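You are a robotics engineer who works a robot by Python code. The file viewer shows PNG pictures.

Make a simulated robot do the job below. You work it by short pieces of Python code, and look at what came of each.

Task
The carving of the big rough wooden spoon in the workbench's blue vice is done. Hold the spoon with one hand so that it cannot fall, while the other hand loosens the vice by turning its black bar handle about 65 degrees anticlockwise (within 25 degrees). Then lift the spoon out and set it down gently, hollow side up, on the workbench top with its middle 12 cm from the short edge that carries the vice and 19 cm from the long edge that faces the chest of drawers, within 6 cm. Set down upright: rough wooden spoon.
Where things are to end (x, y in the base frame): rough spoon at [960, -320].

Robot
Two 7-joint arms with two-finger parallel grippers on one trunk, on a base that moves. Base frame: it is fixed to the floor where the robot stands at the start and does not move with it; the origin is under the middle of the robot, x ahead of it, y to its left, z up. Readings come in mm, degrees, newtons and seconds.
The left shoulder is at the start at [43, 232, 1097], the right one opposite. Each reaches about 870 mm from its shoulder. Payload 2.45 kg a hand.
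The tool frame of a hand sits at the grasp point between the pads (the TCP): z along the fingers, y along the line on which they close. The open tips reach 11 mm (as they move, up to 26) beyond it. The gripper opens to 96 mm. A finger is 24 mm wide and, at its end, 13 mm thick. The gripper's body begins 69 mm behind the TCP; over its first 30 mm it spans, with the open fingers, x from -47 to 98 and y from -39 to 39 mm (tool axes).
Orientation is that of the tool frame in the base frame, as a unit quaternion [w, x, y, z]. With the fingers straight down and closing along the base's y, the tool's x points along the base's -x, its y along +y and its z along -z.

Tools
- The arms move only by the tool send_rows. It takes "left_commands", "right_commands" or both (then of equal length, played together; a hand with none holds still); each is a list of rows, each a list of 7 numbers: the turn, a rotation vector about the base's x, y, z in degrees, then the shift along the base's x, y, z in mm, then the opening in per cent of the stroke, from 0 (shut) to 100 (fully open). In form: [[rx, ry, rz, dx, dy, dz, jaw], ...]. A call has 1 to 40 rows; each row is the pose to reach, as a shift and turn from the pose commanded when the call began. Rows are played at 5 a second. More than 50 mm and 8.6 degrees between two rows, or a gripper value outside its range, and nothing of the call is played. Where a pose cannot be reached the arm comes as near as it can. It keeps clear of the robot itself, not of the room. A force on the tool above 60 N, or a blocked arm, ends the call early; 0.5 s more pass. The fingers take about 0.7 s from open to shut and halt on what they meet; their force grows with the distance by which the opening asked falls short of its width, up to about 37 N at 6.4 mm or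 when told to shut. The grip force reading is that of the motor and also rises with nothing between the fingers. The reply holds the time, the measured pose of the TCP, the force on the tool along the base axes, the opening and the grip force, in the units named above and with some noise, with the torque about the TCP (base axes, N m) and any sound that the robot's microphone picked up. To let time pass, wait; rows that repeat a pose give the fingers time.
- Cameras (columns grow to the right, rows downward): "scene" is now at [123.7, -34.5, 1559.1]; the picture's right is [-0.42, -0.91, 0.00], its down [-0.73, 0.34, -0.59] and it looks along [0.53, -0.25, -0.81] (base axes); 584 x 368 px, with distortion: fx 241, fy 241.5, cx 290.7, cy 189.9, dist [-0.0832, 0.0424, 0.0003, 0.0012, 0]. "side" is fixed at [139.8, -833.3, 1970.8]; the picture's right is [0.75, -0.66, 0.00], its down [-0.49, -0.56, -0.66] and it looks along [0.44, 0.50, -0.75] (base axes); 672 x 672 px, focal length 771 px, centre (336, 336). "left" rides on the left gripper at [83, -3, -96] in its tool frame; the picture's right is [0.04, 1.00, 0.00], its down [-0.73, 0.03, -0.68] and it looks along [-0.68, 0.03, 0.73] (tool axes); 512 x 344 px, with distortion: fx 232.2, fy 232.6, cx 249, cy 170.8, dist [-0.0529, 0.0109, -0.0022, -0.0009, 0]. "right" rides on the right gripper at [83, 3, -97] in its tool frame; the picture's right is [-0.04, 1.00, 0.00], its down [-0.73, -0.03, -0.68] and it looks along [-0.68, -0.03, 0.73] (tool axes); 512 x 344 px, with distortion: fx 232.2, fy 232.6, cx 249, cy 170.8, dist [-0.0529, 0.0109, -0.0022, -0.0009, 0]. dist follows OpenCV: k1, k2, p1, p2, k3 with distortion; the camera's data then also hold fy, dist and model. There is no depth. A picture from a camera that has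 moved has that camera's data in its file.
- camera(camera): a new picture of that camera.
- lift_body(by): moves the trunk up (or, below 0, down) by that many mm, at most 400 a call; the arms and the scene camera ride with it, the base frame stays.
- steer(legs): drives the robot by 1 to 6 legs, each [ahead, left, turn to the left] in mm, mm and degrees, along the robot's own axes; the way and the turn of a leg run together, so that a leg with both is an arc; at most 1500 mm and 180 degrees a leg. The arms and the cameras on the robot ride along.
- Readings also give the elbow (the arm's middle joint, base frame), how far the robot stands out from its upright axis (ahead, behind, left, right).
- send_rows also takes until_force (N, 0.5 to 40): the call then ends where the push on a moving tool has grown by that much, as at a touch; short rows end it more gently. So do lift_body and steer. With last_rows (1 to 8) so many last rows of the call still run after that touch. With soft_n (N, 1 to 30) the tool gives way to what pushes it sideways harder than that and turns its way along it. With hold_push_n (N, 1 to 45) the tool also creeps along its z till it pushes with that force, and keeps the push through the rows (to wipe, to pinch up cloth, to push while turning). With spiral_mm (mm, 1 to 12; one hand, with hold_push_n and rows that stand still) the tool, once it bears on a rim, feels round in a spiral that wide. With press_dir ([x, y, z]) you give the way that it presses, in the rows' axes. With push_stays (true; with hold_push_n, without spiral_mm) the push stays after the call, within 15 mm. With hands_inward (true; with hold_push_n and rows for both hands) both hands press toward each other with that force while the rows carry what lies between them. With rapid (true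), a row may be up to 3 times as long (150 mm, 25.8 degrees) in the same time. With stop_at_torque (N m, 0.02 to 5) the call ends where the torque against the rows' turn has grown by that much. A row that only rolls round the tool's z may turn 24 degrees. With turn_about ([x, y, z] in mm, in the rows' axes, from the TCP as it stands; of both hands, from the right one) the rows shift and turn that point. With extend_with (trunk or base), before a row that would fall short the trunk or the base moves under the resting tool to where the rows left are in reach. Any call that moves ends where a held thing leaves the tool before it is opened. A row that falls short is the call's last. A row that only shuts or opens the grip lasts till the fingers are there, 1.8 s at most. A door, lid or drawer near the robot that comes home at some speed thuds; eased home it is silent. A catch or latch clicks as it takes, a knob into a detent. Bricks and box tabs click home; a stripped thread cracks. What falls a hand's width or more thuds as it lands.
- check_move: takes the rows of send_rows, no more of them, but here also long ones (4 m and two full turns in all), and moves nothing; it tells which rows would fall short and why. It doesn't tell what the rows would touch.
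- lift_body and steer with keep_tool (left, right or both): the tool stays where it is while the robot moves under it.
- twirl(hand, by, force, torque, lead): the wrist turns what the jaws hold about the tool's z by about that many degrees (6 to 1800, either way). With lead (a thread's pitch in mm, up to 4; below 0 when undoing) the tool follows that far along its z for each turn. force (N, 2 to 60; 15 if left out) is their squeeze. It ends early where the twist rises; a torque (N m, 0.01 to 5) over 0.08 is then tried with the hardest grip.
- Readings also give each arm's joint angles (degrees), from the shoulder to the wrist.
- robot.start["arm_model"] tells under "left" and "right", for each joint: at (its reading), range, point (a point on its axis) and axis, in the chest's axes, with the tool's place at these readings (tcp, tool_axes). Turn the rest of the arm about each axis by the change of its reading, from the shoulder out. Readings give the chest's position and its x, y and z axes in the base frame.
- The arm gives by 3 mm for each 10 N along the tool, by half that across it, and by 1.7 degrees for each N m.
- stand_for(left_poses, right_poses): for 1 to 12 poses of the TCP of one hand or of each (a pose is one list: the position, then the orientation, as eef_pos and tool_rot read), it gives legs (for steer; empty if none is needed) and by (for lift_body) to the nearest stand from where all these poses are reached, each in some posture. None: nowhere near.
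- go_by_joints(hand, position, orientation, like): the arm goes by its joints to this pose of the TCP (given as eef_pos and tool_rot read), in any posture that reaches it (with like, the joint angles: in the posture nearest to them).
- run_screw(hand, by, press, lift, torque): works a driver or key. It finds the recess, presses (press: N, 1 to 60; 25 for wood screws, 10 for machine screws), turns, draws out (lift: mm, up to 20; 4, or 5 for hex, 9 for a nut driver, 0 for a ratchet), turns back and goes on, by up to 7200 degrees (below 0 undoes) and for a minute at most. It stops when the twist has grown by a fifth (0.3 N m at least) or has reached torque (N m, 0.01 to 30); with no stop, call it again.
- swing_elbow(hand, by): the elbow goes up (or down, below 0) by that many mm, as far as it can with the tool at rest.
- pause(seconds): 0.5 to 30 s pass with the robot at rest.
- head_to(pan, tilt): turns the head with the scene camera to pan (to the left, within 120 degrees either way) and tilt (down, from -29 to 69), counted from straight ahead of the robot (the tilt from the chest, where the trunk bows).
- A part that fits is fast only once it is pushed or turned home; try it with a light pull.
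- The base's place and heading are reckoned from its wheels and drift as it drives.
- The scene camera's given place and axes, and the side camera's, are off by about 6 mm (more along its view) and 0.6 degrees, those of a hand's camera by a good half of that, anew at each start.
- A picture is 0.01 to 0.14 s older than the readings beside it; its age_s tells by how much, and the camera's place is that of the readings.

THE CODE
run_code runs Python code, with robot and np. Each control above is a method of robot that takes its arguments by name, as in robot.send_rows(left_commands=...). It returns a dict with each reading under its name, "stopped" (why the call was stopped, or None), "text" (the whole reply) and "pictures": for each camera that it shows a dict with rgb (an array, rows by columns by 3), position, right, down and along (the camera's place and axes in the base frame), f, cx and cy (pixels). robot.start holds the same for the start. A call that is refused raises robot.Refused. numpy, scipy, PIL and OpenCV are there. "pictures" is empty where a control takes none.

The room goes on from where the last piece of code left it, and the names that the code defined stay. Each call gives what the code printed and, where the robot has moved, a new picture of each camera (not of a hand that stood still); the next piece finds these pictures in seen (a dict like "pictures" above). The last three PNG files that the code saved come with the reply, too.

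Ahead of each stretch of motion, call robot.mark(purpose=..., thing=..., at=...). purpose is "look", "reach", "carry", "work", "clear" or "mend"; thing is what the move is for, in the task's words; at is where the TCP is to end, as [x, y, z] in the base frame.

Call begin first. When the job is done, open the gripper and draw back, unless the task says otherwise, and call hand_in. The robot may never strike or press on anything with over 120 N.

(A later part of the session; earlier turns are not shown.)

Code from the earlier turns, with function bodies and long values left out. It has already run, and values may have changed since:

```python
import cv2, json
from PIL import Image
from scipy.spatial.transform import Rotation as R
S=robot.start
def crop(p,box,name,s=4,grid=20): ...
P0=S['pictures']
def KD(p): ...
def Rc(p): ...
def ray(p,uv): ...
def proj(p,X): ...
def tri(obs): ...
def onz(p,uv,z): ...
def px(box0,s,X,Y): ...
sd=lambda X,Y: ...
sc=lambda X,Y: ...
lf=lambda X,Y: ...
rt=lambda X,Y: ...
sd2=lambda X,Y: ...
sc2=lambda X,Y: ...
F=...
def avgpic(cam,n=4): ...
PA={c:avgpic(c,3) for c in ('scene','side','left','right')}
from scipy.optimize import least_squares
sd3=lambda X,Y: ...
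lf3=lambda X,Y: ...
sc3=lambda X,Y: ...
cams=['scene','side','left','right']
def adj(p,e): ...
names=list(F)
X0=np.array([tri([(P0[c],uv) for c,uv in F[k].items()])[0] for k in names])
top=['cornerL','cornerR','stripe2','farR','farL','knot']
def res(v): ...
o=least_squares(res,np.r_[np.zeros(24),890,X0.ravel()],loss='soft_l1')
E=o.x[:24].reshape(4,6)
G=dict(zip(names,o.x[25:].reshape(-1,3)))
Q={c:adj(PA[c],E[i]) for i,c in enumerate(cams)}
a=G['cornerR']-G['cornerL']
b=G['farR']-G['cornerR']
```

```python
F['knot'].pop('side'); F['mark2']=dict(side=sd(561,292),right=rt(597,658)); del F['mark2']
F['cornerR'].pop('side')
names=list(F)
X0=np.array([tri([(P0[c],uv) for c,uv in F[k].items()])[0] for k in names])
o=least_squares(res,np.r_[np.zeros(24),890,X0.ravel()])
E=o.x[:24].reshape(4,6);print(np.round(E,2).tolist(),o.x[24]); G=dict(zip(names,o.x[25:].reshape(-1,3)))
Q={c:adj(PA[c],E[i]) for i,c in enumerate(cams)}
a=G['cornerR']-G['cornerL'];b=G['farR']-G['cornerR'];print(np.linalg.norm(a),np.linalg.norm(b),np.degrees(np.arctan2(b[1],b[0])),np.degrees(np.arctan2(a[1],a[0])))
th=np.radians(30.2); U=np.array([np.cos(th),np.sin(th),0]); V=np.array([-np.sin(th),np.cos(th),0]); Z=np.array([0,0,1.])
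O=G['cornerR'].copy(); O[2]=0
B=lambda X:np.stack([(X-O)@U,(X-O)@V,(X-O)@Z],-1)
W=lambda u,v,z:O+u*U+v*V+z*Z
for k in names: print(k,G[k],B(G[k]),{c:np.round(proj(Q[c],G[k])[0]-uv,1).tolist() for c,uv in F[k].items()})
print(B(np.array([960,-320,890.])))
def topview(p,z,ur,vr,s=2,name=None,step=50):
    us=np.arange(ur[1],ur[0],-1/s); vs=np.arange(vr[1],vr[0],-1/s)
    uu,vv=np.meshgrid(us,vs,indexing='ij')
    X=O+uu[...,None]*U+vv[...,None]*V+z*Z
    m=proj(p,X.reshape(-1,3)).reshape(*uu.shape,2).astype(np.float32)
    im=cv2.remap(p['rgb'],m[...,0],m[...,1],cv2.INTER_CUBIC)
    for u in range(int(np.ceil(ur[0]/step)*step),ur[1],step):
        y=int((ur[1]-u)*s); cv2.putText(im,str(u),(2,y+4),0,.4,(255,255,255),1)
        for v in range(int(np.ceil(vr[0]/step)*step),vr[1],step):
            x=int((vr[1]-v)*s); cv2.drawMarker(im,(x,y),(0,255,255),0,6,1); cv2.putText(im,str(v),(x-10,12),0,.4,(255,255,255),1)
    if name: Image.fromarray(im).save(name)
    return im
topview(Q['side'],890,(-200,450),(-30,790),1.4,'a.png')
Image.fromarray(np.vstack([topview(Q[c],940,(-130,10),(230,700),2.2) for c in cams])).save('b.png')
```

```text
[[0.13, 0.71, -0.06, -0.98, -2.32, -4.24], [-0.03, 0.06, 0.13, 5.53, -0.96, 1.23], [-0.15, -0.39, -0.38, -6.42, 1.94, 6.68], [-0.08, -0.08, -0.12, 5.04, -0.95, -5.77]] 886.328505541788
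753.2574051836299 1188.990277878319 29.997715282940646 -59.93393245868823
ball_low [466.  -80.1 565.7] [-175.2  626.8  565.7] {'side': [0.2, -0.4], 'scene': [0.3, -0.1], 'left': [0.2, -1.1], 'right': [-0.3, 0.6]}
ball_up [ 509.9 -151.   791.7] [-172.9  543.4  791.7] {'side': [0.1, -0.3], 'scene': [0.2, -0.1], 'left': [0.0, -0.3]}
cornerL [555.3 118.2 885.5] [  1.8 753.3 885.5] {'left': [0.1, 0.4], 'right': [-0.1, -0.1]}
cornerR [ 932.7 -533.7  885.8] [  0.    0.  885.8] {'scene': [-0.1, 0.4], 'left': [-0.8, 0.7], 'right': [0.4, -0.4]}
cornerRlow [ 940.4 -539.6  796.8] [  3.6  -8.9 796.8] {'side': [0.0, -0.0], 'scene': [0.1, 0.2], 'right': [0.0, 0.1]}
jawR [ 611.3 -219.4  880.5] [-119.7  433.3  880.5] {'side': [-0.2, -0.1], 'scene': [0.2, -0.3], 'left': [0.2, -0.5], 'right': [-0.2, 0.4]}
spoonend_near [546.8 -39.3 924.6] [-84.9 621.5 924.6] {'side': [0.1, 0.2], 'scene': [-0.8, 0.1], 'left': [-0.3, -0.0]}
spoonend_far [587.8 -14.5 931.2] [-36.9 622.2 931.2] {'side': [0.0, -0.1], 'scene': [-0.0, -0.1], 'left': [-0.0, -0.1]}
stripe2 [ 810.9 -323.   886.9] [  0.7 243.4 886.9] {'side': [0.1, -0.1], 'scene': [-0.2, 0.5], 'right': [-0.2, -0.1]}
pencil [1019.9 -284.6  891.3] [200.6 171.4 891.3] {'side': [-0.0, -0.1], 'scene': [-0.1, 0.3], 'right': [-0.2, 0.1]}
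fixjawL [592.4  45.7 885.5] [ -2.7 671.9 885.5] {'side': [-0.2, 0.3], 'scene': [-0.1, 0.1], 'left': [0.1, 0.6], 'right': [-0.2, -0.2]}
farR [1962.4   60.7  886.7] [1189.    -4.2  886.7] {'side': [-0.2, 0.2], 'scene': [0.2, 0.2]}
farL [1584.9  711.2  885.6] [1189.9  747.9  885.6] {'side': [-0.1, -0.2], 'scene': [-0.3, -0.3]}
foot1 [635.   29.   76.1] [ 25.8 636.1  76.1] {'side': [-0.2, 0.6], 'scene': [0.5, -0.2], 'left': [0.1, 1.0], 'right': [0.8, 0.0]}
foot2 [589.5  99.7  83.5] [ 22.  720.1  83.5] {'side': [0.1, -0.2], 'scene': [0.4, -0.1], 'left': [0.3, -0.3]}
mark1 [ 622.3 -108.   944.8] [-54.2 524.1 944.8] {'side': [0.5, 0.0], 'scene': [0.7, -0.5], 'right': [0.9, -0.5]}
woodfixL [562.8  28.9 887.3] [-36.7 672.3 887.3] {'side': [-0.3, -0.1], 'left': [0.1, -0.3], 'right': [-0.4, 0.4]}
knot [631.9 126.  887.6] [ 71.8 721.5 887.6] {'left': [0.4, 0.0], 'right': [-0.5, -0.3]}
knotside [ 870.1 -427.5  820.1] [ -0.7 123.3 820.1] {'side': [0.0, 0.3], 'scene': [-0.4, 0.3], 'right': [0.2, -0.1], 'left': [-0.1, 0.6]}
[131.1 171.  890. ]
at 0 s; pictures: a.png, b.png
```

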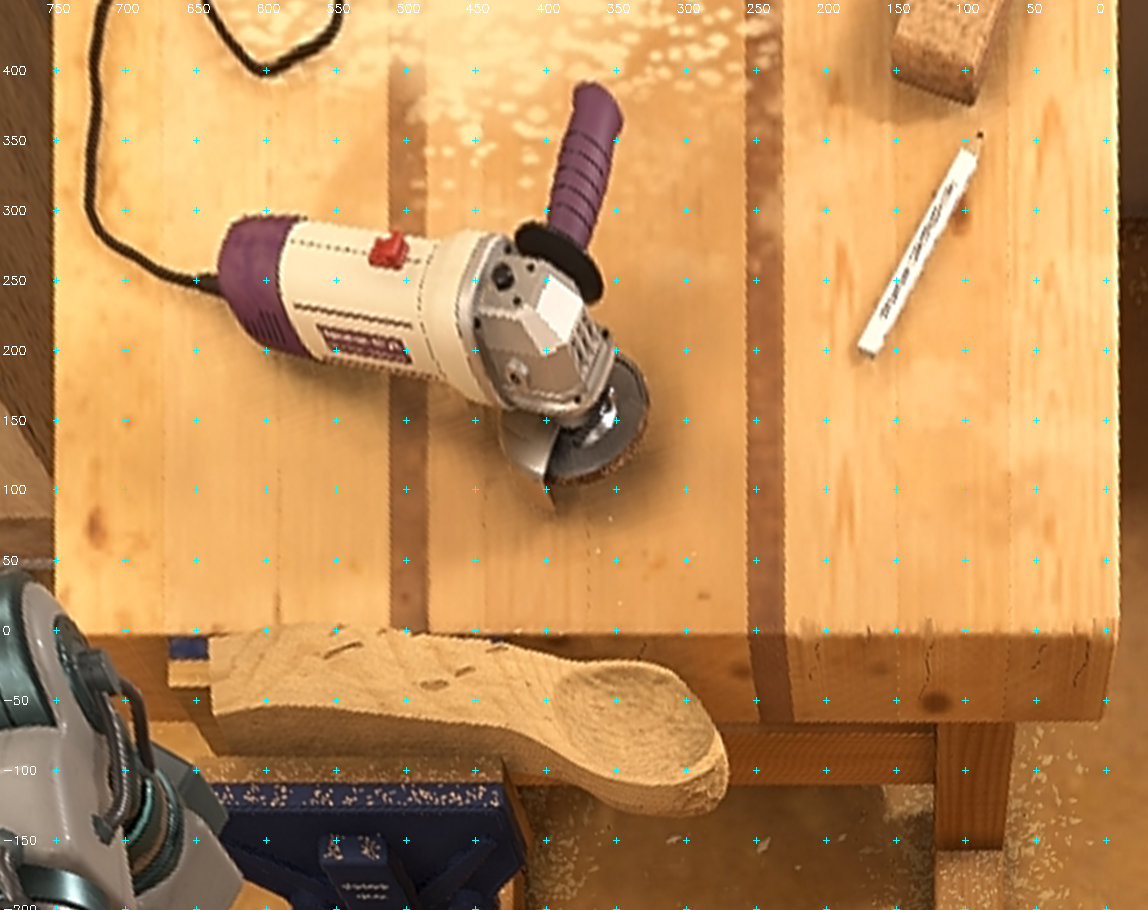

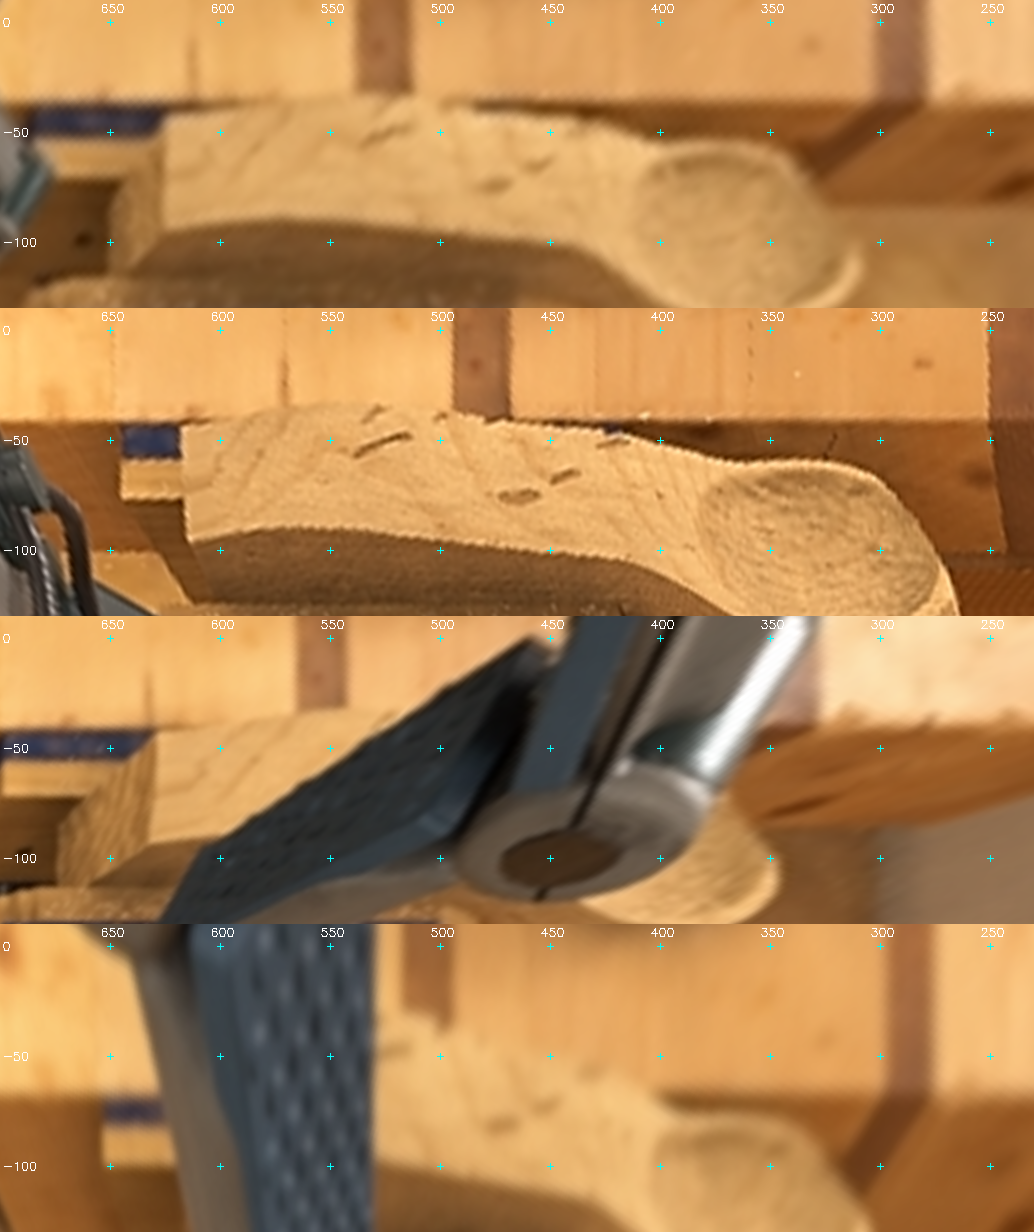

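```python
def quat(M): q=R.from_matrix(M).as_quat(); return [q[3],q[0],q[1],q[2]]
def mat(q): return R.from_quat([q[1],q[2],q[3],q[0]]).as_matrix()
def rot(ax,deg): return R.from_rotvec(np.radians(deg)*np.array(ax,float)/np.linalg.norm(ax)).as_matrix()
def pose(p,M): return [float(x) for x in p]+[float(x) for x in quat(M)]
HUB=W(-174,552.5,767)
def barpose(phi,r=180,t=25,yaw=0):
    Rm=rot(-U,phi); t=np.radians(t); er=-Z
    z=U*np.cos(t)+er*np.sin(t); x=er*np.cos(t)-U*np.sin(t); M=np.stack([x,np.cross(z,x),z],1)
    return HUB+r*Rm@er, Rm@rot(Z,yaw)@M
DOWN=np.diag([-1.,1,-1])
def downpose(yaw): return rot(Z,yaw)@DOWN
for yawg in (-65,115):
  pr=[pose(W(-66,470,917),downpose(yawg)),pose(W(-66,470,1000),downpose(yawg))]
  pp=[pose(W(115,200,930),downpose(yawg+30)),pose(W(115,200,1000),downpose(yawg+30))]
  for t,yaw in ((25,0),(25,-25),(0,0)):
    pl=[pose(*barpose(ph,t=t,yaw=yaw)) for ph in (-20,12,45)]
    for ph in(-20,45):
        p,M=barpose(ph,t=t,yaw=yaw); pl.append(pose(p-70*M[:,2],M))
    print(yawg,t,yaw,robot.stand_for(left_poses=pl,right_poses=pr)['text'].replace('\n',' '),'||',robot.stand_for(left_poses=pl,right_poses=pr+pp)['text'].replace('\n',' '))
```

```text
-65 25 0 legs: [[75.0, -225.0, 0.0], [0.0, 0.0, 15.0]] by: -100.0 || legs: [[450.0, -450.0, 0.0], [0.0, 0.0, 15.0]] by: 100.0
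-65 25 -25 legs: [[150.0, -300.0, 0.0], [0.0, 0.0, 15.0]] by: 0.0 || legs: [[300.0, -375.0, 0.0], [0.0, 0.0, 60.0]] by: 0.0
-65 0 0 legs: [[375.0, -525.0, 0.0], [0.0, 0.0, 60.0]] by: -100.0 || legs: [[375.0, -525.0, 0.0], [0.0, 0.0, 60.0]] by: -100.0
115 25 0 legs: [[75.0, -225.0, 0.0], [0.0, 0.0, 15.0]] by: -100.0 || legs: [[450.0, -450.0, 0.0], [0.0, 0.0, 15.0]] by: 100.0
115 25 -25 legs: [[150.0, -300.0, 0.0], [0.0, 0.0, 15.0]] by: 0.0 || legs: [[300.0, -375.0, 0.0], [0.0, 0.0, 60.0]] by: 0.0
115 0 0 legs: [[375.0, -525.0, 0.0], [0.0, 0.0, 60.0]] by: -100.0 || legs: [[375.0, -525.0, 0.0], [0.0, 0.0, 60.0]] by: -100.0
at 0 s; pictures: scene, side
```

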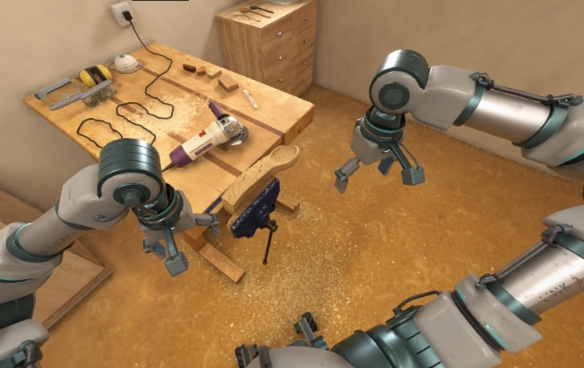

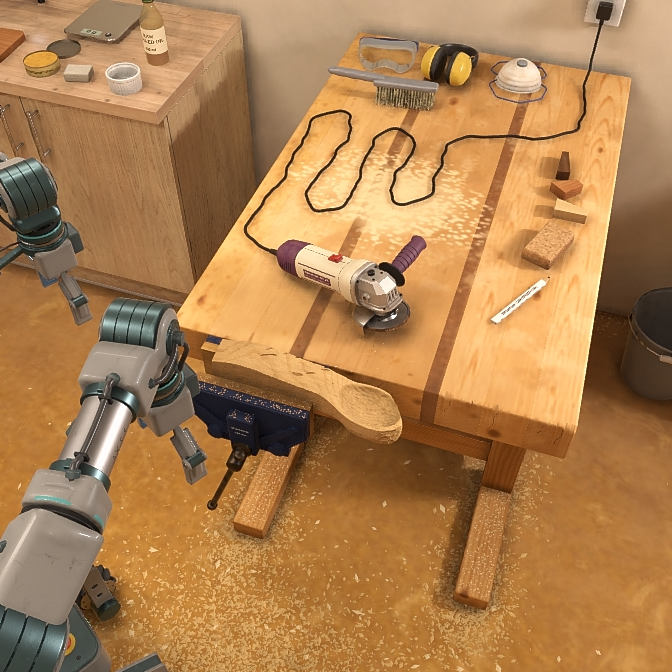

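```python
AM=S['arm_model']
def rod(a,t):
    K=np.array([[0,-a[2],a[1]],[a[2],0,-a[0]],[-a[1],a[0],0]]); return np.eye(3)+np.sin(t)*K+(1-np.cos(t))*K@K
def fk(h,q,cp,cR):
    m=AM[h]; Rm=np.array(cR,float); t=np.array(cp,float); pts=[];ax=[]
    for i in range(7):
        a=np.array(m['axis'][i]);a=a/np.linalg.norm(a);p=np.array(m['point'][i])
        pts.append(Rm@p+t);ax.append(Rm@a)
        Ri=rod(a,np.radians(q[i]-m['at'][i])); t=t+Rm@(p-Ri@p); Rm=Rm@Ri
    return Rm@np.array(m['tcp'])+t, Rm@np.array(m['tool_axes']).T, np.array(pts),np.array(ax)
cp0=np.array(S['chest position']);cR0=np.array(S['chest axes']).T
for h in('left','right'): print(fk(h,S[h+'_joint angles'],cp0,cR0)[:3])
def ik(h,q,p,M,cp,cR,n=40,k=.15):
    q=np.array(q,float); rg=np.array(AM[h]['range']); mid=rg.mean(1); half=(rg[:,1]-rg[:,0])/2
    for it in range(n):
        t,Mm,pts,ax=fk(h,q,cp,cR)
        e=np.r_[(p-t)/300,R.from_matrix(M@Mm.T).as_rotvec()]
        J=np.vstack([np.cross(ax,t-pts).T/300,ax.T])
        s=(q-mid)/half; w=np.clip(1.02-np.abs(s)**8,.02,1)
        Jp=(w[:,None]*J.T)@np.linalg.inv((J*w)@J.T+.002*np.eye(6))
        dq=Jp@e+(np.eye(7)-Jp@J)@(-k*s**5)*(it<n-5)
        dq*=min(1,.25/max(np.abs(dq).max(),1e-9)); q=np.clip(q+np.degrees(dq),rg[:,0],rg[:,1])
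    t,Mm,pts,ax=fk(h,q,cp,cR)
    return q,np.linalg.norm(p-t),np.degrees(R.from_matrix(M@Mm.T).magnitude()),pts
for uv in((308,315),(240,350),(290,348)): print(onz(Q['scene'],uv,50),onz(Q['scene'],uv,250))
for uv in((112,610),(105,570),(100,635)): print(onz(Q['side'],uv,50),onz(Q['side'],uv,250))
r=robot.check_move(left_commands=[[0,-60,0,0,100,-400,60]]); print(r)
crop(PA['side'],(0,480,200,672),'a.png',4); crop(PA['scene'],(200,270,450,368),'b.png',4)
```

```text
(array([ 373.3,   67.4, 1120.5]), array([[-1., -0.,  0.],
       [-0.,  1., -0.],
       [-0., -0., -1.]]), array([[  42.7,  161.6, 1096.9],
       [  42.7,  232.6, 1096.9],
       [ 134. ,  275.3, 1117.7],
       [ 355.2,  350.1, 1181.8],
       [ 380. ,  262.4, 1235.7],
       [ 372.9,   67.6, 1327.2],
       [ 373. ,   67.5, 1272.1]]))
(array([ 335.7, -297.6, 1168.4]), array([[-1., -0.,  0.],
       [-0.,  1., -0.],
       [-0., -0., -1.]]), array([[  42.6, -161.2, 1096.9],
       [  42.6, -232.2, 1096.9],
       [  45.5, -309.9, 1164.5],
       [  78.4, -480.6, 1333. ],
       [ 168.5, -433.2, 1361.9],
       [ 335.3, -297.5, 1374.9],
       [ 335.3, -297.5, 1320. ]]))
[ 253.3 -211.5   50. ] [ 236.  -188.2  250. ]
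[252.6 195.4  50. ] [235.3 164.5 250. ]
[150.  -50.3  50. ] [146.3 -48.5 250. ]
[221.  116.4  50. ] [213.2  17.4 250. ]
[261.7 222.   50. ] [249.5 112.1 250. ]
[166.5  80.6  50. ] [164.3 -14.6 250. ]
{'stopped': None, 'text': 'left hand would fall short: row 1 (row 1: joint 4 at its end (1 is at the shoulder); short by 219.0 mm and 32.0 degrees; another posture of the arm reaches the last pose; with extend_with the robot looks for a place from which the rows are in reach)', 'left hand would fall short': 'row 1 (row 1: joint 4 at its end (1 is at the shoulder); short by 219.0 mm and 32.0 degrees; another posture of the arm reaches the last pose; with extend_with the robot looks for a place from which the rows are in reach)', 'pictures': {}}
at 0 s; pictures: scene, side, a.png, b.png
```

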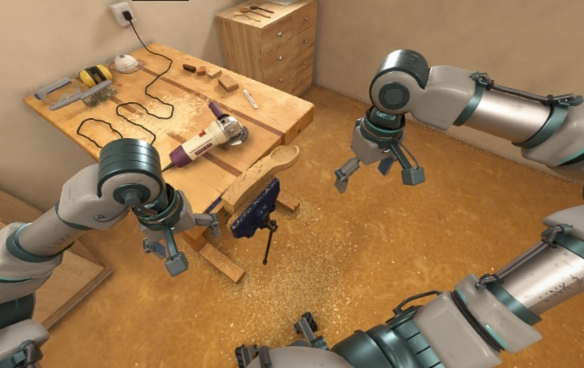

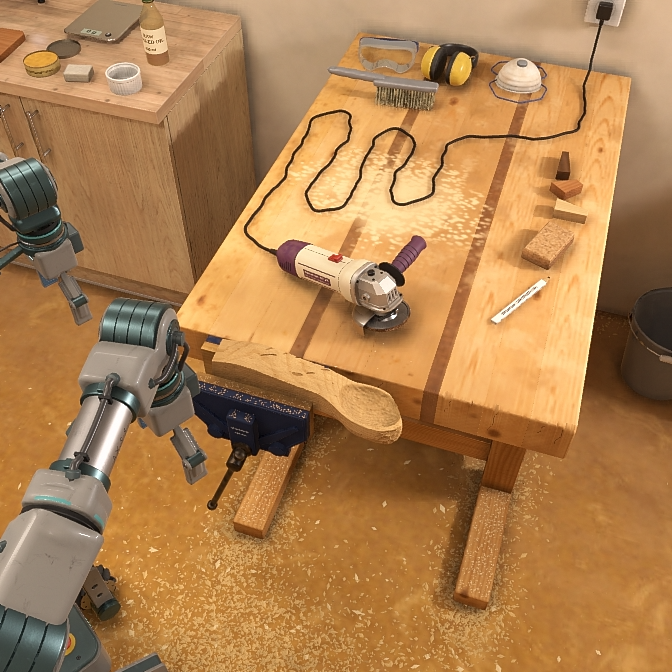

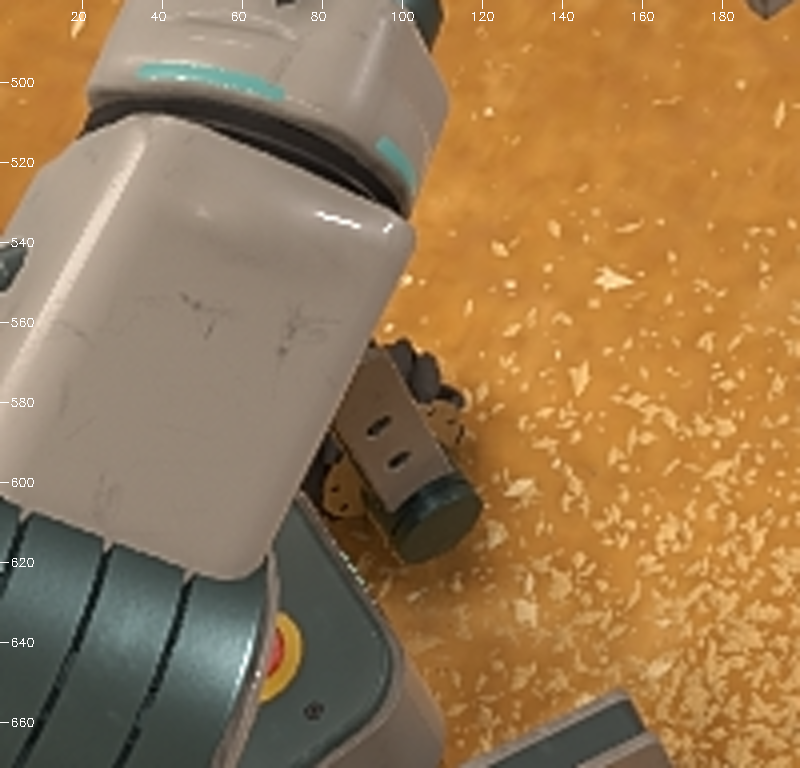

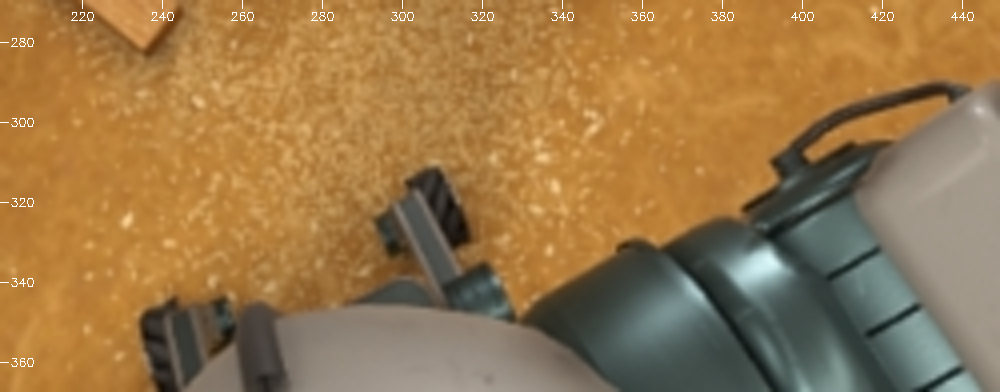

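```python
import time
def interp(p0,M0,p1,M1,n):
    rv=R.from_matrix(M1@M0.T).as_rotvec()
    return [(p0+(p1-p0)*s,R.from_rotvec(rv*s).as_matrix()@M0) for s in np.arange(1,n+1)/n]
def margin(h,q):
    rg=np.array(AM[h]['range']); return np.minimum(q-rg[:,0],rg[:,1]-q).min()
def follow(h,q,keys,cp,cR,n=3,it=10):
    p,M=fk(h,q,cp,cR)[:2]; out=[]
    for j,(p1,M1) in enumerate(keys):
        for pp,MM in interp(p,M,p1,M1,n*(3 if j==0 else 1)): q,ep,er,pts=ik(h,q,pp,MM,cp,cR,it)
        q,ep,er,pts=ik(h,q,p1,M1,cp,cR,20)
        out.append((q,ep,er,pts)); p,M=p1,M1
    return out
def stand(u,v,hd,dz,pitch=0):
    Rz=rot(Z,hd); return W(u,v,0)+Rz@(cp0+[0,0,dz]),Rz@rot([0,1,0],pitch)@cR0
t0=time.time()
for (u,v,hd,dz) in [(-520,400,30,-100),(-520,400,45,-100),(-480,350,45,-100),(-560,450,30,-100),(-480,300,45,-100),(-480,300,60,-100),(-480,350,45,-50)]:
    cp,cR=stand(u,v,hd,dz); print('STAND',u,v,hd,dz,W(u,v,0))
    for t in (20,):
        p,M=barpose(-20,t=t);p2,M2=barpose(45,t=t)
        keys=[(p-70*M[:,2],M),(p,M),barpose(12,t=t),(p2,M2),(p2-60*M2[:,2],M2)]
        for q,ep,er,pts in follow('left',S['left_joint angles'],keys,cp,cR): print('  L',t,q.round(),round(ep),round(er),'elb',B(pts[3]).round(),'wr',(cR.T@(pts[5]-cp)).round())
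    for yg in(-65,115):
        keys=[(W(-66,470,917),downpose(yg)),(W(110,200,930),downpose(yg+25))]
        for q,ep,er,pts in follow('right',S['right_joint angles'],keys,cp,cR): print('  R',yg,q.round(),round(ep),round(er),'elb',B(pts[3]).round())
print(time.time()-t0)
```

```text
STAND -520 400 30 -100 [ 282.1 -449.6    0. ]
  L 20 [  81.   -2. -147.  139. -164.  115.  -25.] 127 29 elb [-152.  605.  885.] wr [ 101.   89. -232.]
  L 20 [  85.    6. -147.  130. -164.  115.  -32.] 88 17 elb [-144.  652.  907.] wr [ 176.   93. -258.]
  L 20 [  85.   -7. -147.  126. -164.  115.   -1.] 76 14 elb [-149.  574.  907.] wr [ 156.   47. -268.]
  L 20 [  92.  -20. -147.  126. -164.  115.   32.] 66 12 elb [-164.  497.  948.] wr [ 137.   16. -249.]
  L 20 [  89.  -23. -147.  134. -164.  115.   35.] 79 20 elb [-173.  482.  932.] wr [  87.   36. -236.]
  R -65 [-61. 147.  84.  97. 111. -85. 172.] 171 17 elb [-196.    5. 1109.]
  R -65 [-66. 147.  83.  62. 103. -97. 106.] 63 7 elb [-188.    5. 1086.]
  R 115 [-66. 147.  89.  97. 107. -89.   1.] 173 22 elb [-189.    5. 1090.]
  R 115 [-66. 147.  83.  62. 103. -97. -74.] 63 7 elb [-188.    5. 1086.]
STAND -520 400 45 -100 [ 282.1 -449.6    0. ]
  L 20 [  89.  -11. -147.  135. -164.  115.  -30.] 108 19 elb [-200.  638.  932.] wr [ 122.   59. -231.]
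  L 20 [  91.   -6. -147.  125. -164.  109.  -36.] 83 16 elb [-200.  674.  942.] wr [ 192.   49. -253.]
  L 20 [  91.  -19. -147.  121. -164.  105.   -4.] 82 15 elb [-200.  593.  944.] wr [ 160.    3. -261.]
  L 20 [  95.  -23. -147.  121. -164.  107.   26.] 20 16 elb [-201.  570.  968.] wr [ 164.   -6. -252.]
  L 20 [  93.  -23. -147.  129. -164.  115.   27.] 17 16 elb [-203.  570.  953.] wr [ 119.   21. -241.]
  R -65 [-49. 147.  68. 102. 120. -77. 172.] 63 6 elb [-130.   94. 1160.]
  R -65 [-44. 136.  49.  79. 119. -85. 109.] 0 0 elb [-155.   24. 1147.]
  R 115 [-66. 147.  89. 102. 107. -93.   6.] 54 7 elb [ -98.  104. 1089.]
  R 115 [-45. 135.  50.  79. 118. -86. -71.] 0 0 elb [-155.   24. 1145.]
STAND -480 350 45 -100 [ 341.8 -472.7    0. ]
  L 20 [  90.  -14. -147.  144. -164.  115.  -20.] 170 30 elb [-160.  573.  935.] wr [  86.   81. -202.]
  L 20 [  91.   -4. -147.  132. -164.  115.  -30.] 124 20 elb [-161.  635.  943.] wr [ 165.   69. -234.]
  L 20 [  91.  -19. -147.  130. -164.  113.    4.] 127 19 elb [-161.  541.  944.] wr [ 123.   30. -242.]
  L 20 [  95.  -23. -147.  130. -164.  115.   32.] 49 18 elb [-162.  520.  963.] wr [ 126.   22. -237.]
  L 20 [  92.  -23. -147.  137. -164.  115.   34.] 48 22 elb [-164.  520.  947.] wr [  87.   48. -222.]
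  R -65 [-44. 147.  65. 104. 125. -70. 172.] 108 12 elb [-103.   40. 1179.]
  R -65 [-43. 136.  52.  89. 118. -84. 119.] 0 0 elb [-118.  -22. 1155.]
  R 115 [-66. 147.  90. 104. 108. -91.  15.] 102 14 elb [ -59.   54. 1092.]
  R 115 [-44. 136.  53.  89. 118. -85. -60.] 0 0 elb [-117.  -23. 1153.]
STAND -560 450 30 -100 [ 222.4 -426.5    0. ]
  L 20 [  83.   -2. -147.  132. -164.  115.  -32.] 78 18 elb [-188.  655.  896.] wr [ 139.   73. -255.]
  L 20 [  86.    4. -147.  123. -164.  115.  -37.] 50 11 elb [-183.  689.  911.] wr [ 207.   77. -275.]
  L 20 [  87.   -8. -147.  118. -164.  109.   -7.] 45 10 elb [-188.  616.  916.] wr [ 195.   27. -282.]
  L 20 [  94.  -20. -147.  117. -164.  109.   26.] 36 7 elb [-203.  546.  958.] wr [ 183.  -11. -262.]
  L 20 [  91.  -23. -147.  125. -164.  115.   28.] 42 9 elb [-211.  532.  945.] wr [ 129.    7. -254.]
  R -65 [-66. 147.  88.  92. 107. -91. 171.] 142 18 elb [-229.   55. 1089.]
  R -65 [-66. 147.  80.  48. 103. -97.  93.] 89 9 elb [-228.   55. 1085.]
  R 115 [-66. 147.  88.  92. 107. -91.  -9.] 142 18 elb [-229.   55. 1089.]
  R 115 [-66. 147.  80.  48. 103. -97. -87.] 89 9 elb [-228.   55. 1085.]
STAND -480 300 45 -100 [ 367.  -515.9    0. ]
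  L 20 [  93.  -12. -147.  144. -164.  115.  -16.] 205 32 elb [-157.  538.  951.] wr [ 102.   84. -197.]
  L 20 [  95.    2. -147.  135. -164.  112.  -30.] 143 24 elb [-166.  621.  962.] wr [ 183.   89. -219.]
  L 20 [  95.  -19. -147.  135. -164.  113.   11.] 171 24 elb [-158.  494.  964.] wr [ 119.   47. -221.]
  L 20 [  98.  -23. -147.  135. -164.  115.   39.] 91 21 elb [-160.  471.  981.] wr [ 121.   39. -219.]
  L 20 [  95.  -23. -147.  142. -164.  115.   41.] 90 26 elb [-161.  470.  965.] wr [  84.   66. -202.]
  R -65 [-47. 147.  68. 100. 124. -70. 172.] 156 15 elb [ -95.   -7. 1167.]
  R -65 [-48. 141.  59.  87. 117. -85. 124.] 0 0 elb [ -98.  -41. 1149.]
  R 115 [-66. 147.  90.  99. 108. -90.  16.] 156 20 elb [ -58.    4. 1090.]
  R 115 [-49. 141.  60.  87. 117. -86. -55.] 0 0 elb [ -97.  -42. 1146.]
STAND -480 300 60 -100 [ 367.  -515.9    0. ]
  L 20 [ 102.  -23. -147.  142. -164.  113.  -15.] 194 27 elb [-215.  548. 1005.] wr [ 110.   66. -192.]
  L 20 [ 100.  -10. -147.  128. -164.   98.  -32.] 133 25 elb [-230.  626.  996.] wr [ 202.   44. -220.]
  L 20 [ 100.  -23. -147.  127. -164.   99.    4.] 122 25 elb [-215.  548.  992.] wr [ 156.   14. -230.]
  L 20 [ 102.  -23. -147.  129. -164.  104.   32.] 40 28 elb [-215.  548. 1002.] wr [ 157.   20. -223.]
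  L 20 [ 100.  -23. -147.  138. -164.  115.   35.] 52 29 elb [-215.  548.  994.] wr [ 117.   51. -206.]
  R -65 [-33. 147.  49. 107. 135. -62. 172.] 72 13 elb [ -65.   77. 1215.]
  R -65 [-24. 125.  33. 101. 119. -82. 128.] 0 0 elb [ -81.  -53. 1165.]
  R 115 [-66. 147.  90. 105. 107. -93.  23.] 39 5 elb [   4.  124. 1090.]
  R 115 [-29. 121.  41. 101. 115. -87. -50.] 0 0 elb [ -73.  -60. 1143.]
STAND -480 350 45 -50 [ 341.8 -472.7    0. ]
  L 20 [  83.  -11. -147.  135. -164.  115.  -23.] 170 29 elb [-168.  588.  947.] wr [  97.   59. -241.]
  L 20 [  85.   -2. -147.  123. -164.  111.  -32.] 119 24 elb [-172.  642.  953.] wr [ 180.   56. -278.]
  L 20 [  84.  -17. -147.  121. -164.  110.    2.] 129 23 elb [-168.  554.  955.] wr [ 134.    9. -277.]
  L 20 [  88.  -23. -147.  122. -164.  113.   32.] 70 23 elb [-168.  519.  976.] wr [ 124.   -3. -268.]
  L 20 [  85.  -23. -147.  129. -164.  115.   34.] 71 26 elb [-171.  518.  962.] wr [  85.   21. -253.]
  R -65 [-49. 147.  63. 107. 119. -66. 172.] 110 11 elb [ -89.   43. 1207.]
  R -65 [-46. 136.  48.  92. 117. -77. 120.] 0 0 elb [-111.  -22. 1193.]
  R 115 [-66. 147.  84. 106. 105. -84.  15.] 102 14 elb [ -57.   54. 1137.]
  R 115 [-46. 136.  49.  92. 116. -78. -59.] 0 0 elb [-110.  -23. 1190.]
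1.2565879821777344
at 0 s; pictures: none, as the robot has not moved
```

```python
def rel(u,v,hd):
    Rz=rot(Z,-hd); b=W(u,v,0); b0=np.array([-.3,-3,0])
    return lambda p,M:(Rz@(p-b)+b0,Rz@M)
def rows_from(p0,M0,keys,jaw):
    js=jaw if hasattr(jaw,'__len__') else [jaw]*len(keys)
    return [[float(x) for x in np.r_[np.degrees(R.from_matrix(M@M0.T).as_rotvec()),p-p0,j]] for (p,M),j in zip(keys,js)]
cur={h:(np.array(S[h+'_eef_pos']),mat(S[h+'_tool_rot'])) for h in('left','right')}
def allik(h,p,M,cp,cR,n=25):
    rg=np.array(AM[h]['range']); out=[]; rs=np.random.RandomState(0)
    for i in range(n):
        q,ep,er,pts=ik(h,rs.uniform(rg[:,0]*.8,rg[:,1]*.8),p,M,cp,cR,70,.3)
        if ep<2 and er<1 and not any(np.abs(q-o[0]).max()<25 for o in out): out.append((q,pts))
    return out
for st in [(-590,450,55),(-600,400,50),(-580,350,45),(-600,400,40),(-560,330,55)]:
    f=rel(*st); print('STAND',st)
    for t in (15,30):
        p,M=barpose(-20,t=t);p2,M2=barpose(45,t=t)
        keys=[f(*k) for k in [(p-60*M[:,2],M),(p,M),barpose(12,t=t),(p2,M2),(p2-45*M2[:,2],M2)]]
        print('  L',t,robot.check_move(left_commands=rows_from(*cur['left'],keys,50))['text'][:330])
        print('    ',robot.stand_for(left_poses=[pose(*k) for k in keys])['text'].replace('\n',' '))
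    for q,pts in allik('left',*keys[1],cp0,cR0): print('      ',q.round(),pts[3].round(),pts[5].round())
    for yg in(-65,115):
        keys=[f(*k) for k in [(W(-66,470,1000),downpose(yg)),(W(-66,470,917),downpose(yg)),(W(110,200,930),downpose(yg+25))]]
        print('  R',yg,robot.check_move(right_commands=rows_from(*cur['right'],keys,50))['text'][:330])
```

```text
STAND (-590, 450, 55)
  L 15 left hand would fall short: row 1, 2, 3, 4, 5 (row 1: joint 3, 5 at its end (1 is at the shoulder); short by 138.0 mm and 22.0 degrees; another posture of the arm reaches the last pose; with extend_with the robot looks for a place from which the rows are in reach)
     legs: [[0.0, -75.0, 0.0]] by: 0.0
  L 30 left hand would fall short: row 1, 2, 3, 4, 5 (row 1: joint 3, 5 at its end (1 is at the shoulder); short by 68.0 mm and 10.0 degrees; another posture of the arm reaches the last pose; with extend_with the robot looks for a place from which the rows are in reach)
     legs: [] by: 0.0
       [ 12.  11. -59.  90. -46. -47.  48.] [ 96. 274. 759.] [269.  14. 695.]
       [-11. -20. -16.  90. 152.  17. 162.] [-23. 106. 783.] [269.  14. 695.]
       [  19.   14.  -67.   90.  137.   52. -125.] [128. 290. 768.] [269.  14. 695.]
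  R -65 every row is in reach
  R 115 every row is in reach
STAND (-600, 400, 50)
  L 15 left hand would fall short: row 1, 2, 3, 4, 5 (row 1: joint 3, 5 at its end (1 is at the shoulder); short by 159.0 mm and 26.0 degrees; another posture of the arm reaches the last pose; with extend_with the robot looks for a place from which the rows are in reach)
     legs: [] by: -100.0
  L 30 left hand would fall short: row 1, 2, 3, 4, 5 (row 1: joint 3, 5 at its end (1 is at the shoulder); short by 94.0 mm and 13.0 degrees; another posture of the arm reaches the last pose; with extend_with the robot looks for a place from which the rows are in reach)
     legs: [] by: 0.0
       [ 10.  17. -50.  94. -42. -43.  46.] [ 84. 311. 764.] [293.  82. 695.]
       [ -8. -13. -12.  94. 159.  20. 164.] [-10. 148. 767.] [293.  81. 695.]
       [  20.   23.  -64.   93.  140.   51. -122.] [131. 341. 782.] [293.  82. 695.]
  R -65 right hand would fall short: row 1, 2 (row 1: joint 1, 2 at its end (1 is at the shoulder); short by 27.0 mm and 10.0 degrees; another posture of the arm reaches the last pose; with extend_with the robot looks for a place from which the rows are in reach)
  R 115 right hand would fall short: row 1, 2 (row 1: joint 1, 2 at its end (1 is at the shoulder); short by 27.0 mm and 6.0 degrees; another posture of the arm reaches the last pose; with extend_with the robot looks for a place from which the rows are in reach)
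STAND (-580, 350, 45)
  L 15 left hand would fall short: row 1, 2, 3, 4, 5 (row 1: joint 4 at its end (1 is at the shoulder); short by 293.0 mm and 46.0 degrees; another posture of the arm reaches the last pose; with extend_with the robot looks for a place from which the rows are in reach)
     legs: [] by: 0.0
  L 30 left hand would fall short: row 1, 2, 3, 4, 5 (row 1: joint 3, 5 at its end (1 is at the shoulder); short by 126.0 mm and 17.0 degrees; another posture of the arm reaches the last pose; with extend_with the robot looks for a place from which the rows are in reach)
     legs: [] by: 0.0
       [  1.  23. -38. 100. -41. -39.  45.] [ 36. 351. 774.] [278. 160. 695.]
       [ 24.  37. -73. 100. -39. -56.  72.] [138. 417. 822.] [278. 160. 695.]
       [-11.  -2. -10. 100. 162.  22. 172.] [-29. 213. 761.] [278. 160. 695.]
       [ -8.   7. -19. 100. -32. -27.  16.] [-15. 267. 759.] [278. 160. 695.]
       [  16.   35.  -62.  100.  139.   51. -115.] [108. 406. 806.] [278. 160. 695.]
  R -65 right hand would fall short: row 1, 2, 3 (row 1: joint 2 at its end (1 is at the shoulder); short by 129.0 mm and 37.0 degrees; another posture of the arm reaches the last pose; with extend_with the robot looks for a place from which the rows are in reach)
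  R 115 right hand would fall short: row 1, 2, 3 (row 1: joint 2 at its end (1 is at the shoulder); short by 131.0 mm and 24.0 degrees; another posture of the arm reaches the last pose; with extend_with the robot looks for a place from which the rows are in reach)
STAND (-600, 400, 40)
  L 15 left hand would fall short: row 1, 2, 3, 4, 5 (row 1: joint 4 at its end (1 is at the shoulder); short by 267.0 mm and 42.0 degrees; another posture of the arm reaches the last pose; with extend_with the robot looks for a place from which the rows are in reach)
     legs: [] by: -100.0
  L 30 left hand would fall short: row 1, 2, 3, 4, 5 (row 1: joint 3, 5 at its end (1 is at the shoulder); short by 99.0 mm and 13.0 degrees; another posture of the arm reaches the last pose; with extend_with the robot looks for a place from which the rows are in reach)
     legs: [] by: 0.0
       [  1.  20. -41.  99. -46. -45.  49.] [ 38. 333. 767.] [274. 131. 695.]
       [ 22.  33. -71.  99. -40. -62.  71.] [134. 394. 807.] [274. 131. 695.]
       [-13. -17.  -1.  99. 163.  18. 157.] [-34. 133. 776.] [274. 131. 695.]
       [  11.   28.  -55.   99.  136.   54. -119.] [ 85. 371. 784.] [274. 131. 695.]
  R -65 right hand would fall short: row 1, 2, 3 (row 1: joint 1, 2 at its end (1 is at the shoulder); short by 128.0 mm and 35.0 degrees; another posture of the arm reaches the last pose; with extend_with the robot looks for a place from which the rows are in reach)
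  R 115 right hand would fall short: row 1, 2, 3 (row 1: joint 2 at its end (1 is at the shoulder); short by 130.0 mm and 26.0 degrees; another posture of the arm reaches the last pose; with extend_with the robot looks for a place from which the rows are in reach)
STAND (-560, 330, 55)
  L 15 left hand would fall short: row 1, 2, 3, 4, 5 (row 1: joint 3, 5 at its end (1 is at the shoulder); short by 192.0 mm and 32.0 degrees; another posture of the arm reaches the last pose; with extend_with the robot looks for a place from which the rows are in reach)
     legs: [] by: 0.0
  L 30 left hand would fall short: row 1, 2, 3, 4, 5 (row 1: joint 3, 5 at its end (1 is at the shoulder); short by 133.0 mm and 19.0 degrees; another posture of the arm reaches the last pose; with extend_with the robot looks for a place from which the rows are in reach)
     legs: [] by: 0.0
       [  6.  23. -44.  97. -36. -35.  39.] [ 65. 345. 772.] [292. 136. 695.]
       [ 27.  34. -75.  97. -38. -49.  67.] [158. 398. 817.] [292. 136. 695.]
       [ -5.   6. -23.  97. -19. -24.   1.] [  4. 258. 756.] [292. 136. 695.]
       [  26.   33.  -74.   97.  142.   48. -114.] [155. 397. 815.] [292. 136. 695.]
  R -65 right hand would fall short: row 1, 2, 3 (row 1: joint 1, 2 at its end (1 is at the shoulder); short by 51.0 mm and 19.0 degrees; another posture of the arm reaches the last pose; with extend_with the robot looks for a place from which the rows are in reach)
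  R 115 right hand would fall short: row 1, 2, 3 (row 1: joint 2 at its end (1 is at the shoulder); short by 54.0 mm and 11.0 degrees; another posture of the arm reaches the last pose; with extend_with the robot looks for a place from which the rows are in reach)
at 0 s; pictures: scene, side
```

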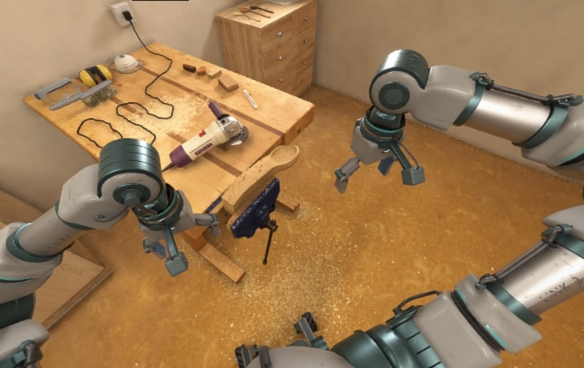

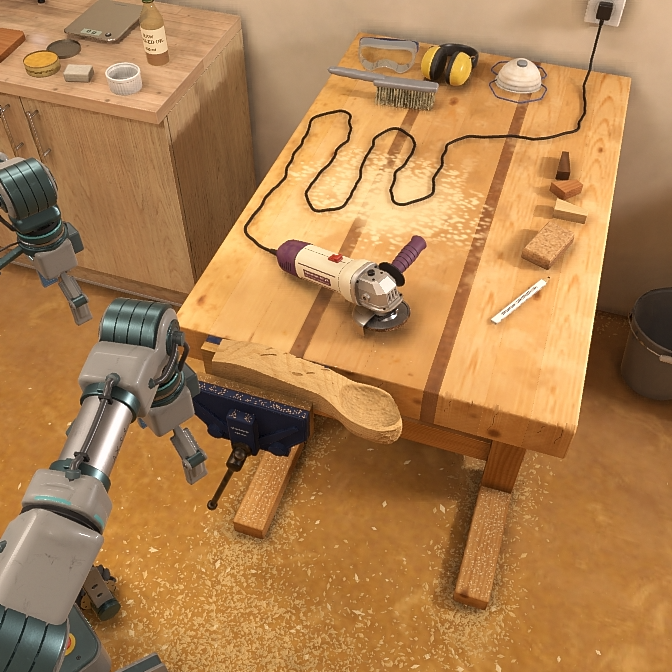

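```python
for st in [(-590,410,58),(-610,410,58),(-570,410,58),(-590,430,58),(-590,390,58),(-590,410,55),(-620,400,60),(-600,380,62)]:
    f=rel(*st); print('STAND',st,W(st[0],st[1],0))
    for t in (20,27):
        p,M=barpose(-20,t=t);p2,M2=barpose(47,t=t)
        keys=[f(*k) for k in [(p-70*M[:,2],M),(p,M),barpose(12,t=t),(p2,M2),(p2-60*M2[:,2],M2)]]
        print('  L',t,[ (lambda r:'ok' if r.get('legs')==[] and r.get('by')==0 else 'X')(robot.stand_for(left_poses=[pose(*k)])) for k in keys])
    for yg in(-65,115):
        keys=[f(*k) for k in [(W(-66,470,1000),downpose(yg)),(W(-66,470,917),downpose(yg)),(W(-66,470,1000),downpose(yg)),(W(110,200,1000),downpose(yg+25)),(W(110,200,930),downpose(yg+25))]]
        print('  R',yg,robot.check_move(right_commands=rows_from(*cur['right'],keys,50))['text'][:150])
cp,cR=stand(-600,400,59,0)
p,M=barpose(-20,t=27)
q1=ik('left',[10,20,-50,95,-40,-40,45],p-70*M[:,2],M,cp,cR)[0]; print(q1)
q0=np.array(S['left_joint angles'])
for s in np.linspace(0,1,11):
    t_,M_,pts,_=fk('left',q0+(q1-q0)*s,cp,cR); print(B(t_),B(t_+M_@[83,0,-96]),B(pts[5]),B(pts[3]))
```

```text
STAND (-590, 410, 58) [ 216.6 -476.1    0. ]
  L 20 ['ok', 'ok', 'X', 'ok', 'ok']
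  L 27 ['ok', 'ok', 'ok', 'ok', 'ok']
  R -65 right hand would fall short: row 2 (row 2: joint 2, 7 at its end (1 is at the shoulder); short by 22.0 mm and 1.0 degrees; another posture of the arm 
  R 115 every row is in reach
STAND (-610, 410, 58) [ 199.3 -486.2    0. ]
  L 20 ['ok', 'X', 'X', 'X', 'ok']
  L 27 ['ok', 'ok', 'X', 'ok', 'ok']
  R -65 every row is in reach
  R 115 every row is in reach
STAND (-570, 410, 58) [ 233.8 -466.1    0. ]
  L 20 ['ok', 'ok', 'ok', 'ok', 'ok']
  L 27 ['ok', 'ok', 'ok', 'ok', 'ok']
  R -65 right hand would fall short: row 2, 3 (row 2: joint 2, 7 at its end (1 is at the shoulder); short by 81.0 mm and 0.0 degrees; another posture of the a
  R 115 every row is in reach
STAND (-590, 430, 58) [ 206.5 -458.9    0. ]
  L 20 ['ok', 'ok', 'X', 'X', 'X']
  L 27 ['ok', 'ok', 'ok', 'ok', 'ok']
  R -65 every row is in reach
  R 115 every row is in reach
STAND (-590, 390, 58) [ 226.6 -493.4    0. ]
  L 20 ['ok', 'ok', 'ok', 'ok', 'ok']
  L 27 ['ok', 'ok', 'ok', 'ok', 'ok']
  R -65 right hand would fall short: row 2, 3 (row 2: joint 2, 7 at its end (1 is at the shoulder); short by 72.0 mm and 1.0 degrees; another posture of the a
  R 115 every row is in reach
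STAND (-590, 410, 55) [ 216.6 -476.1    0. ]
  L 20 ['ok', 'ok', 'ok', 'ok', 'ok']
  L 27 ['ok', 'ok', 'ok', 'ok', 'ok']
  R -65 right hand would fall short: row 2, 3 (row 2: joint 2, 7 at its end (1 is at the shoulder); short by 52.0 mm and 1.0 degrees; another posture of the a
  R 115 every row is in reach
STAND (-620, 400, 60) [ 195.7 -499.9    0. ]
  L 20 ['ok', 'X', 'X', 'X', 'ok']
  L 27 ['ok', 'X', 'X', 'ok', 'ok']
  R -65 every row is in reach
  R 115 every row is in reach
STAND (-600, 380, 62) [ 223.  -507.1    0. ]
  L 20 ['ok', 'X', 'X', 'ok', 'ok']
  L 27 ['ok', 'ok', 'ok', 'ok', 'ok']
  R -65 right hand would fall short: row 2 (row 2: joint 2, 7 at its end (1 is at the shoulder); short by 32.0 mm and 1.0 degrees; another posture of the arm 
  R 115 every row is in reach
[  6.6  19.4 -55.8 102.5 -44.3 -42.3  43. ]
[-305.3  638.9 1120.5] [-378.2  598.8 1216.4] [-305.8  638.8 1327.2] [-457.4  877.9 1181.8]
[-284.4  583.  1076.2] [-339.8  564.9 1188.9] [-273.5  655.8 1269.3] [-446.4  880.9 1125.3]
[-265.5  531.8 1050.9] [-297.7  542.2 1173.2] [-250.1  668.  1205.6] [-444.3  878.9 1067.5]
[-242.4  493.8 1038.5] [-249.9  538.5 1157. ] [-236.5  674.9 1137.9] [-451.3  872.  1010.4]
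[-212.3  474.4 1028.5] [-200.6  554.8 1126. ] [-233.   676.2 1068.1] [-467.   860.2  955.6]
[-177.6  475.2 1009.4] [-159.6  585.2 1070. ] [-240.   671.8  998.1] [-491.1  843.9  905.1]
[-145.   493.4  971.4] [-138.8  619.3  986.9] [-257.5  661.8  930.1] [-522.7  823.4  860.3]
[-124.8  523.3  909.5] [-148.   645.4  884. ] [-285.1  646.3  865.9] [-560.8  799.3  822.8]
[-128.1  556.7  825.2] [-190.9  654.9  775.1] [-322.1  625.6  807.7] [-604.2  772.3  793.9]
[-163.8  585.5  726.7] [-264.5  643.8  676. ] [-367.7  600.4  757.2] [-651.6  743.1  774.4]
[-236.4  603.2  627.7] [-359.6  613.6  599.2] [-420.5  571.2  715.9] [-701.3  712.7  765. ]
at 0 s; pictures: scene, side
```

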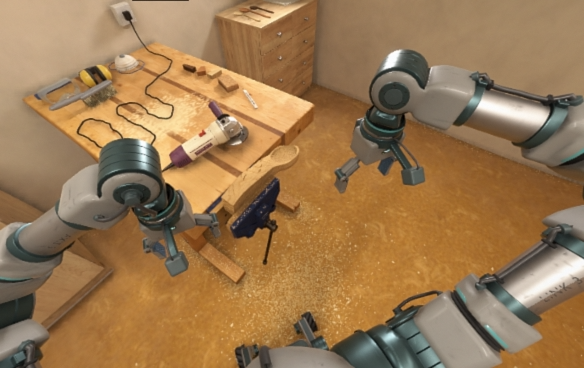

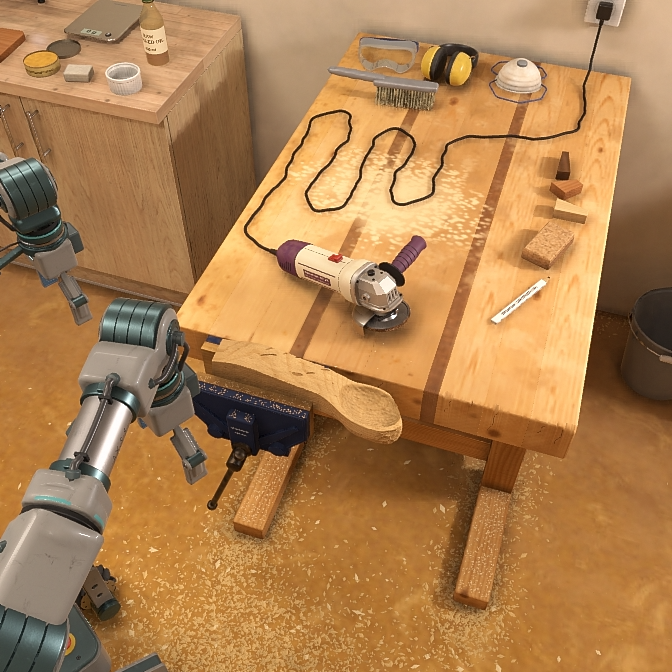

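```python
def short(t): return 'OK' if 'every row' in t else t[t.find('row'):][:95]
for st in [(-580,410,56),(-560,450,55),(-550,480,50)]:
    f=rel(*st); print('STAND',st)
    for t in (20,30):
      for yaw in (0,-15,-30,-45):
        p,M=barpose(-20,t=t,yaw=yaw);p2,M2=barpose(47,t=t,yaw=yaw)
        keys=[f(*k) for k in [(p-80*M[:,2],M),(p,M)]+[barpose(a,t=t,yaw=yaw) for a in (0,15,30)]+[(p2,M2),(p2-60*M2[:,2],M2)]]
        print('  L',t,yaw,short(robot.check_move(left_commands=rows_from(*cur['left'],keys,50))['text']))
```

```text
STAND (-580, 410, 56)
  L 20 0 row 1, 2, 3, 4, 5, 6, 7 (row 1: joint 3, 5 at its end (1 is at the shoulder); short by 136.0 mm
  L 20 -15 row 1, 2, 3, 4, 5, 6, 7 (row 1: joint 5 at its end (1 is at the shoulder); short by 170.0 mm an
  L 20 -30 row 1, 2, 3 (row 1: joint 5, 7 at its end (1 is at the shoulder); short by 119.0 mm and 22.0 de
  L 20 -45 OK
  L 30 0 row 1, 2, 3, 4, 5, 6, 7 (row 1: joint 3, 5 at its end (1 is at the shoulder); short by 87.0 mm 
  L 30 -15 row 1, 2, 3, 4, 5, 6, 7 (row 1: joint 5 at its end (1 is at the shoulder); short by 128.0 mm an
  L 30 -30 row 1, 2, 3 (row 1: joint 5 at its end (1 is at the shoulder); short by 102.0 mm and 17.0 degre
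  L 30 -45 OK
STAND (-560, 450, 55)
  L 20 0 row 1, 2, 3, 4, 5, 6, 7 (row 1: joint 3, 5 at its end (1 is at the shoulder); short by 119.0 mm
  L 20 -15 row 1, 2, 3, 4, 5, 6, 7 (row 1: joint 5 at its end (1 is at the shoulder); short by 167.0 mm an
  L 20 -30 row 1, 2, 3, 4 (row 1: joint 5 at its end (1 is at the shoulder); short by 154.0 mm and 28.0 de
  L 20 -45 OK
  L 30 0 row 1, 2, 3, 4, 5, 6, 7 (row 1: joint 3, 5 at its end (1 is at the shoulder); short by 71.0 mm 
  L 30 -15 row 1, 2, 3, 4, 5, 6, 7 (row 1: joint 3, 5 at its end (1 is at the shoulder); short by 113.0 mm
  L 30 -30 row 1, 2, 3, 4, 5, 6 (row 1: joint 5 at its end (1 is at the shoulder); short by 115.0 mm and 2
  L 30 -45 OK
STAND (-550, 480, 50)
  L 20 0 row 1, 2, 3, 4, 5, 6, 7 (row 1: joint 3, 5 at its end (1 is at the shoulder); short by 103.0 mm
  L 20 -15 row 1, 2, 3, 4, 5, 6, 7 (row 1: joint 4 at its end (1 is at the shoulder); short by 268.0 mm an
  L 20 -30 row 1, 2, 3, 4, 5, 6, 7 (row 1: joint 4 at its end (1 is at the shoulder); short by 261.0 mm an
  L 20 -45 row 1, 2, 3 (row 1: joint 5, 7 at its end (1 is at the shoulder); short by 23.0 mm and 4.0 degr
  L 30 0 row 1, 2, 3, 4, 5, 6, 7 (row 1: joint 3, 5 at its end (1 is at the shoulder); short by 56.0 mm 
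  L 30 -15 row 1, 2, 3, 4, 5, 6, 7 (row 1: joint 3, 5 at its end (1 is at the shoulder); short by 98.0 mm 
  L 30 -30 row 1, 2, 3, 4, 5, 6, 7 (row 1: joint 5 at its end (1 is at the shoulder); short by 120.0 mm an
  L 30 -45 row 1, 2 (row 1: joint 5, 7 at its end (1 is at the shoulder); short by 12.0 mm and 2.0 degrees
at 0 s; pictures: scene, side
```

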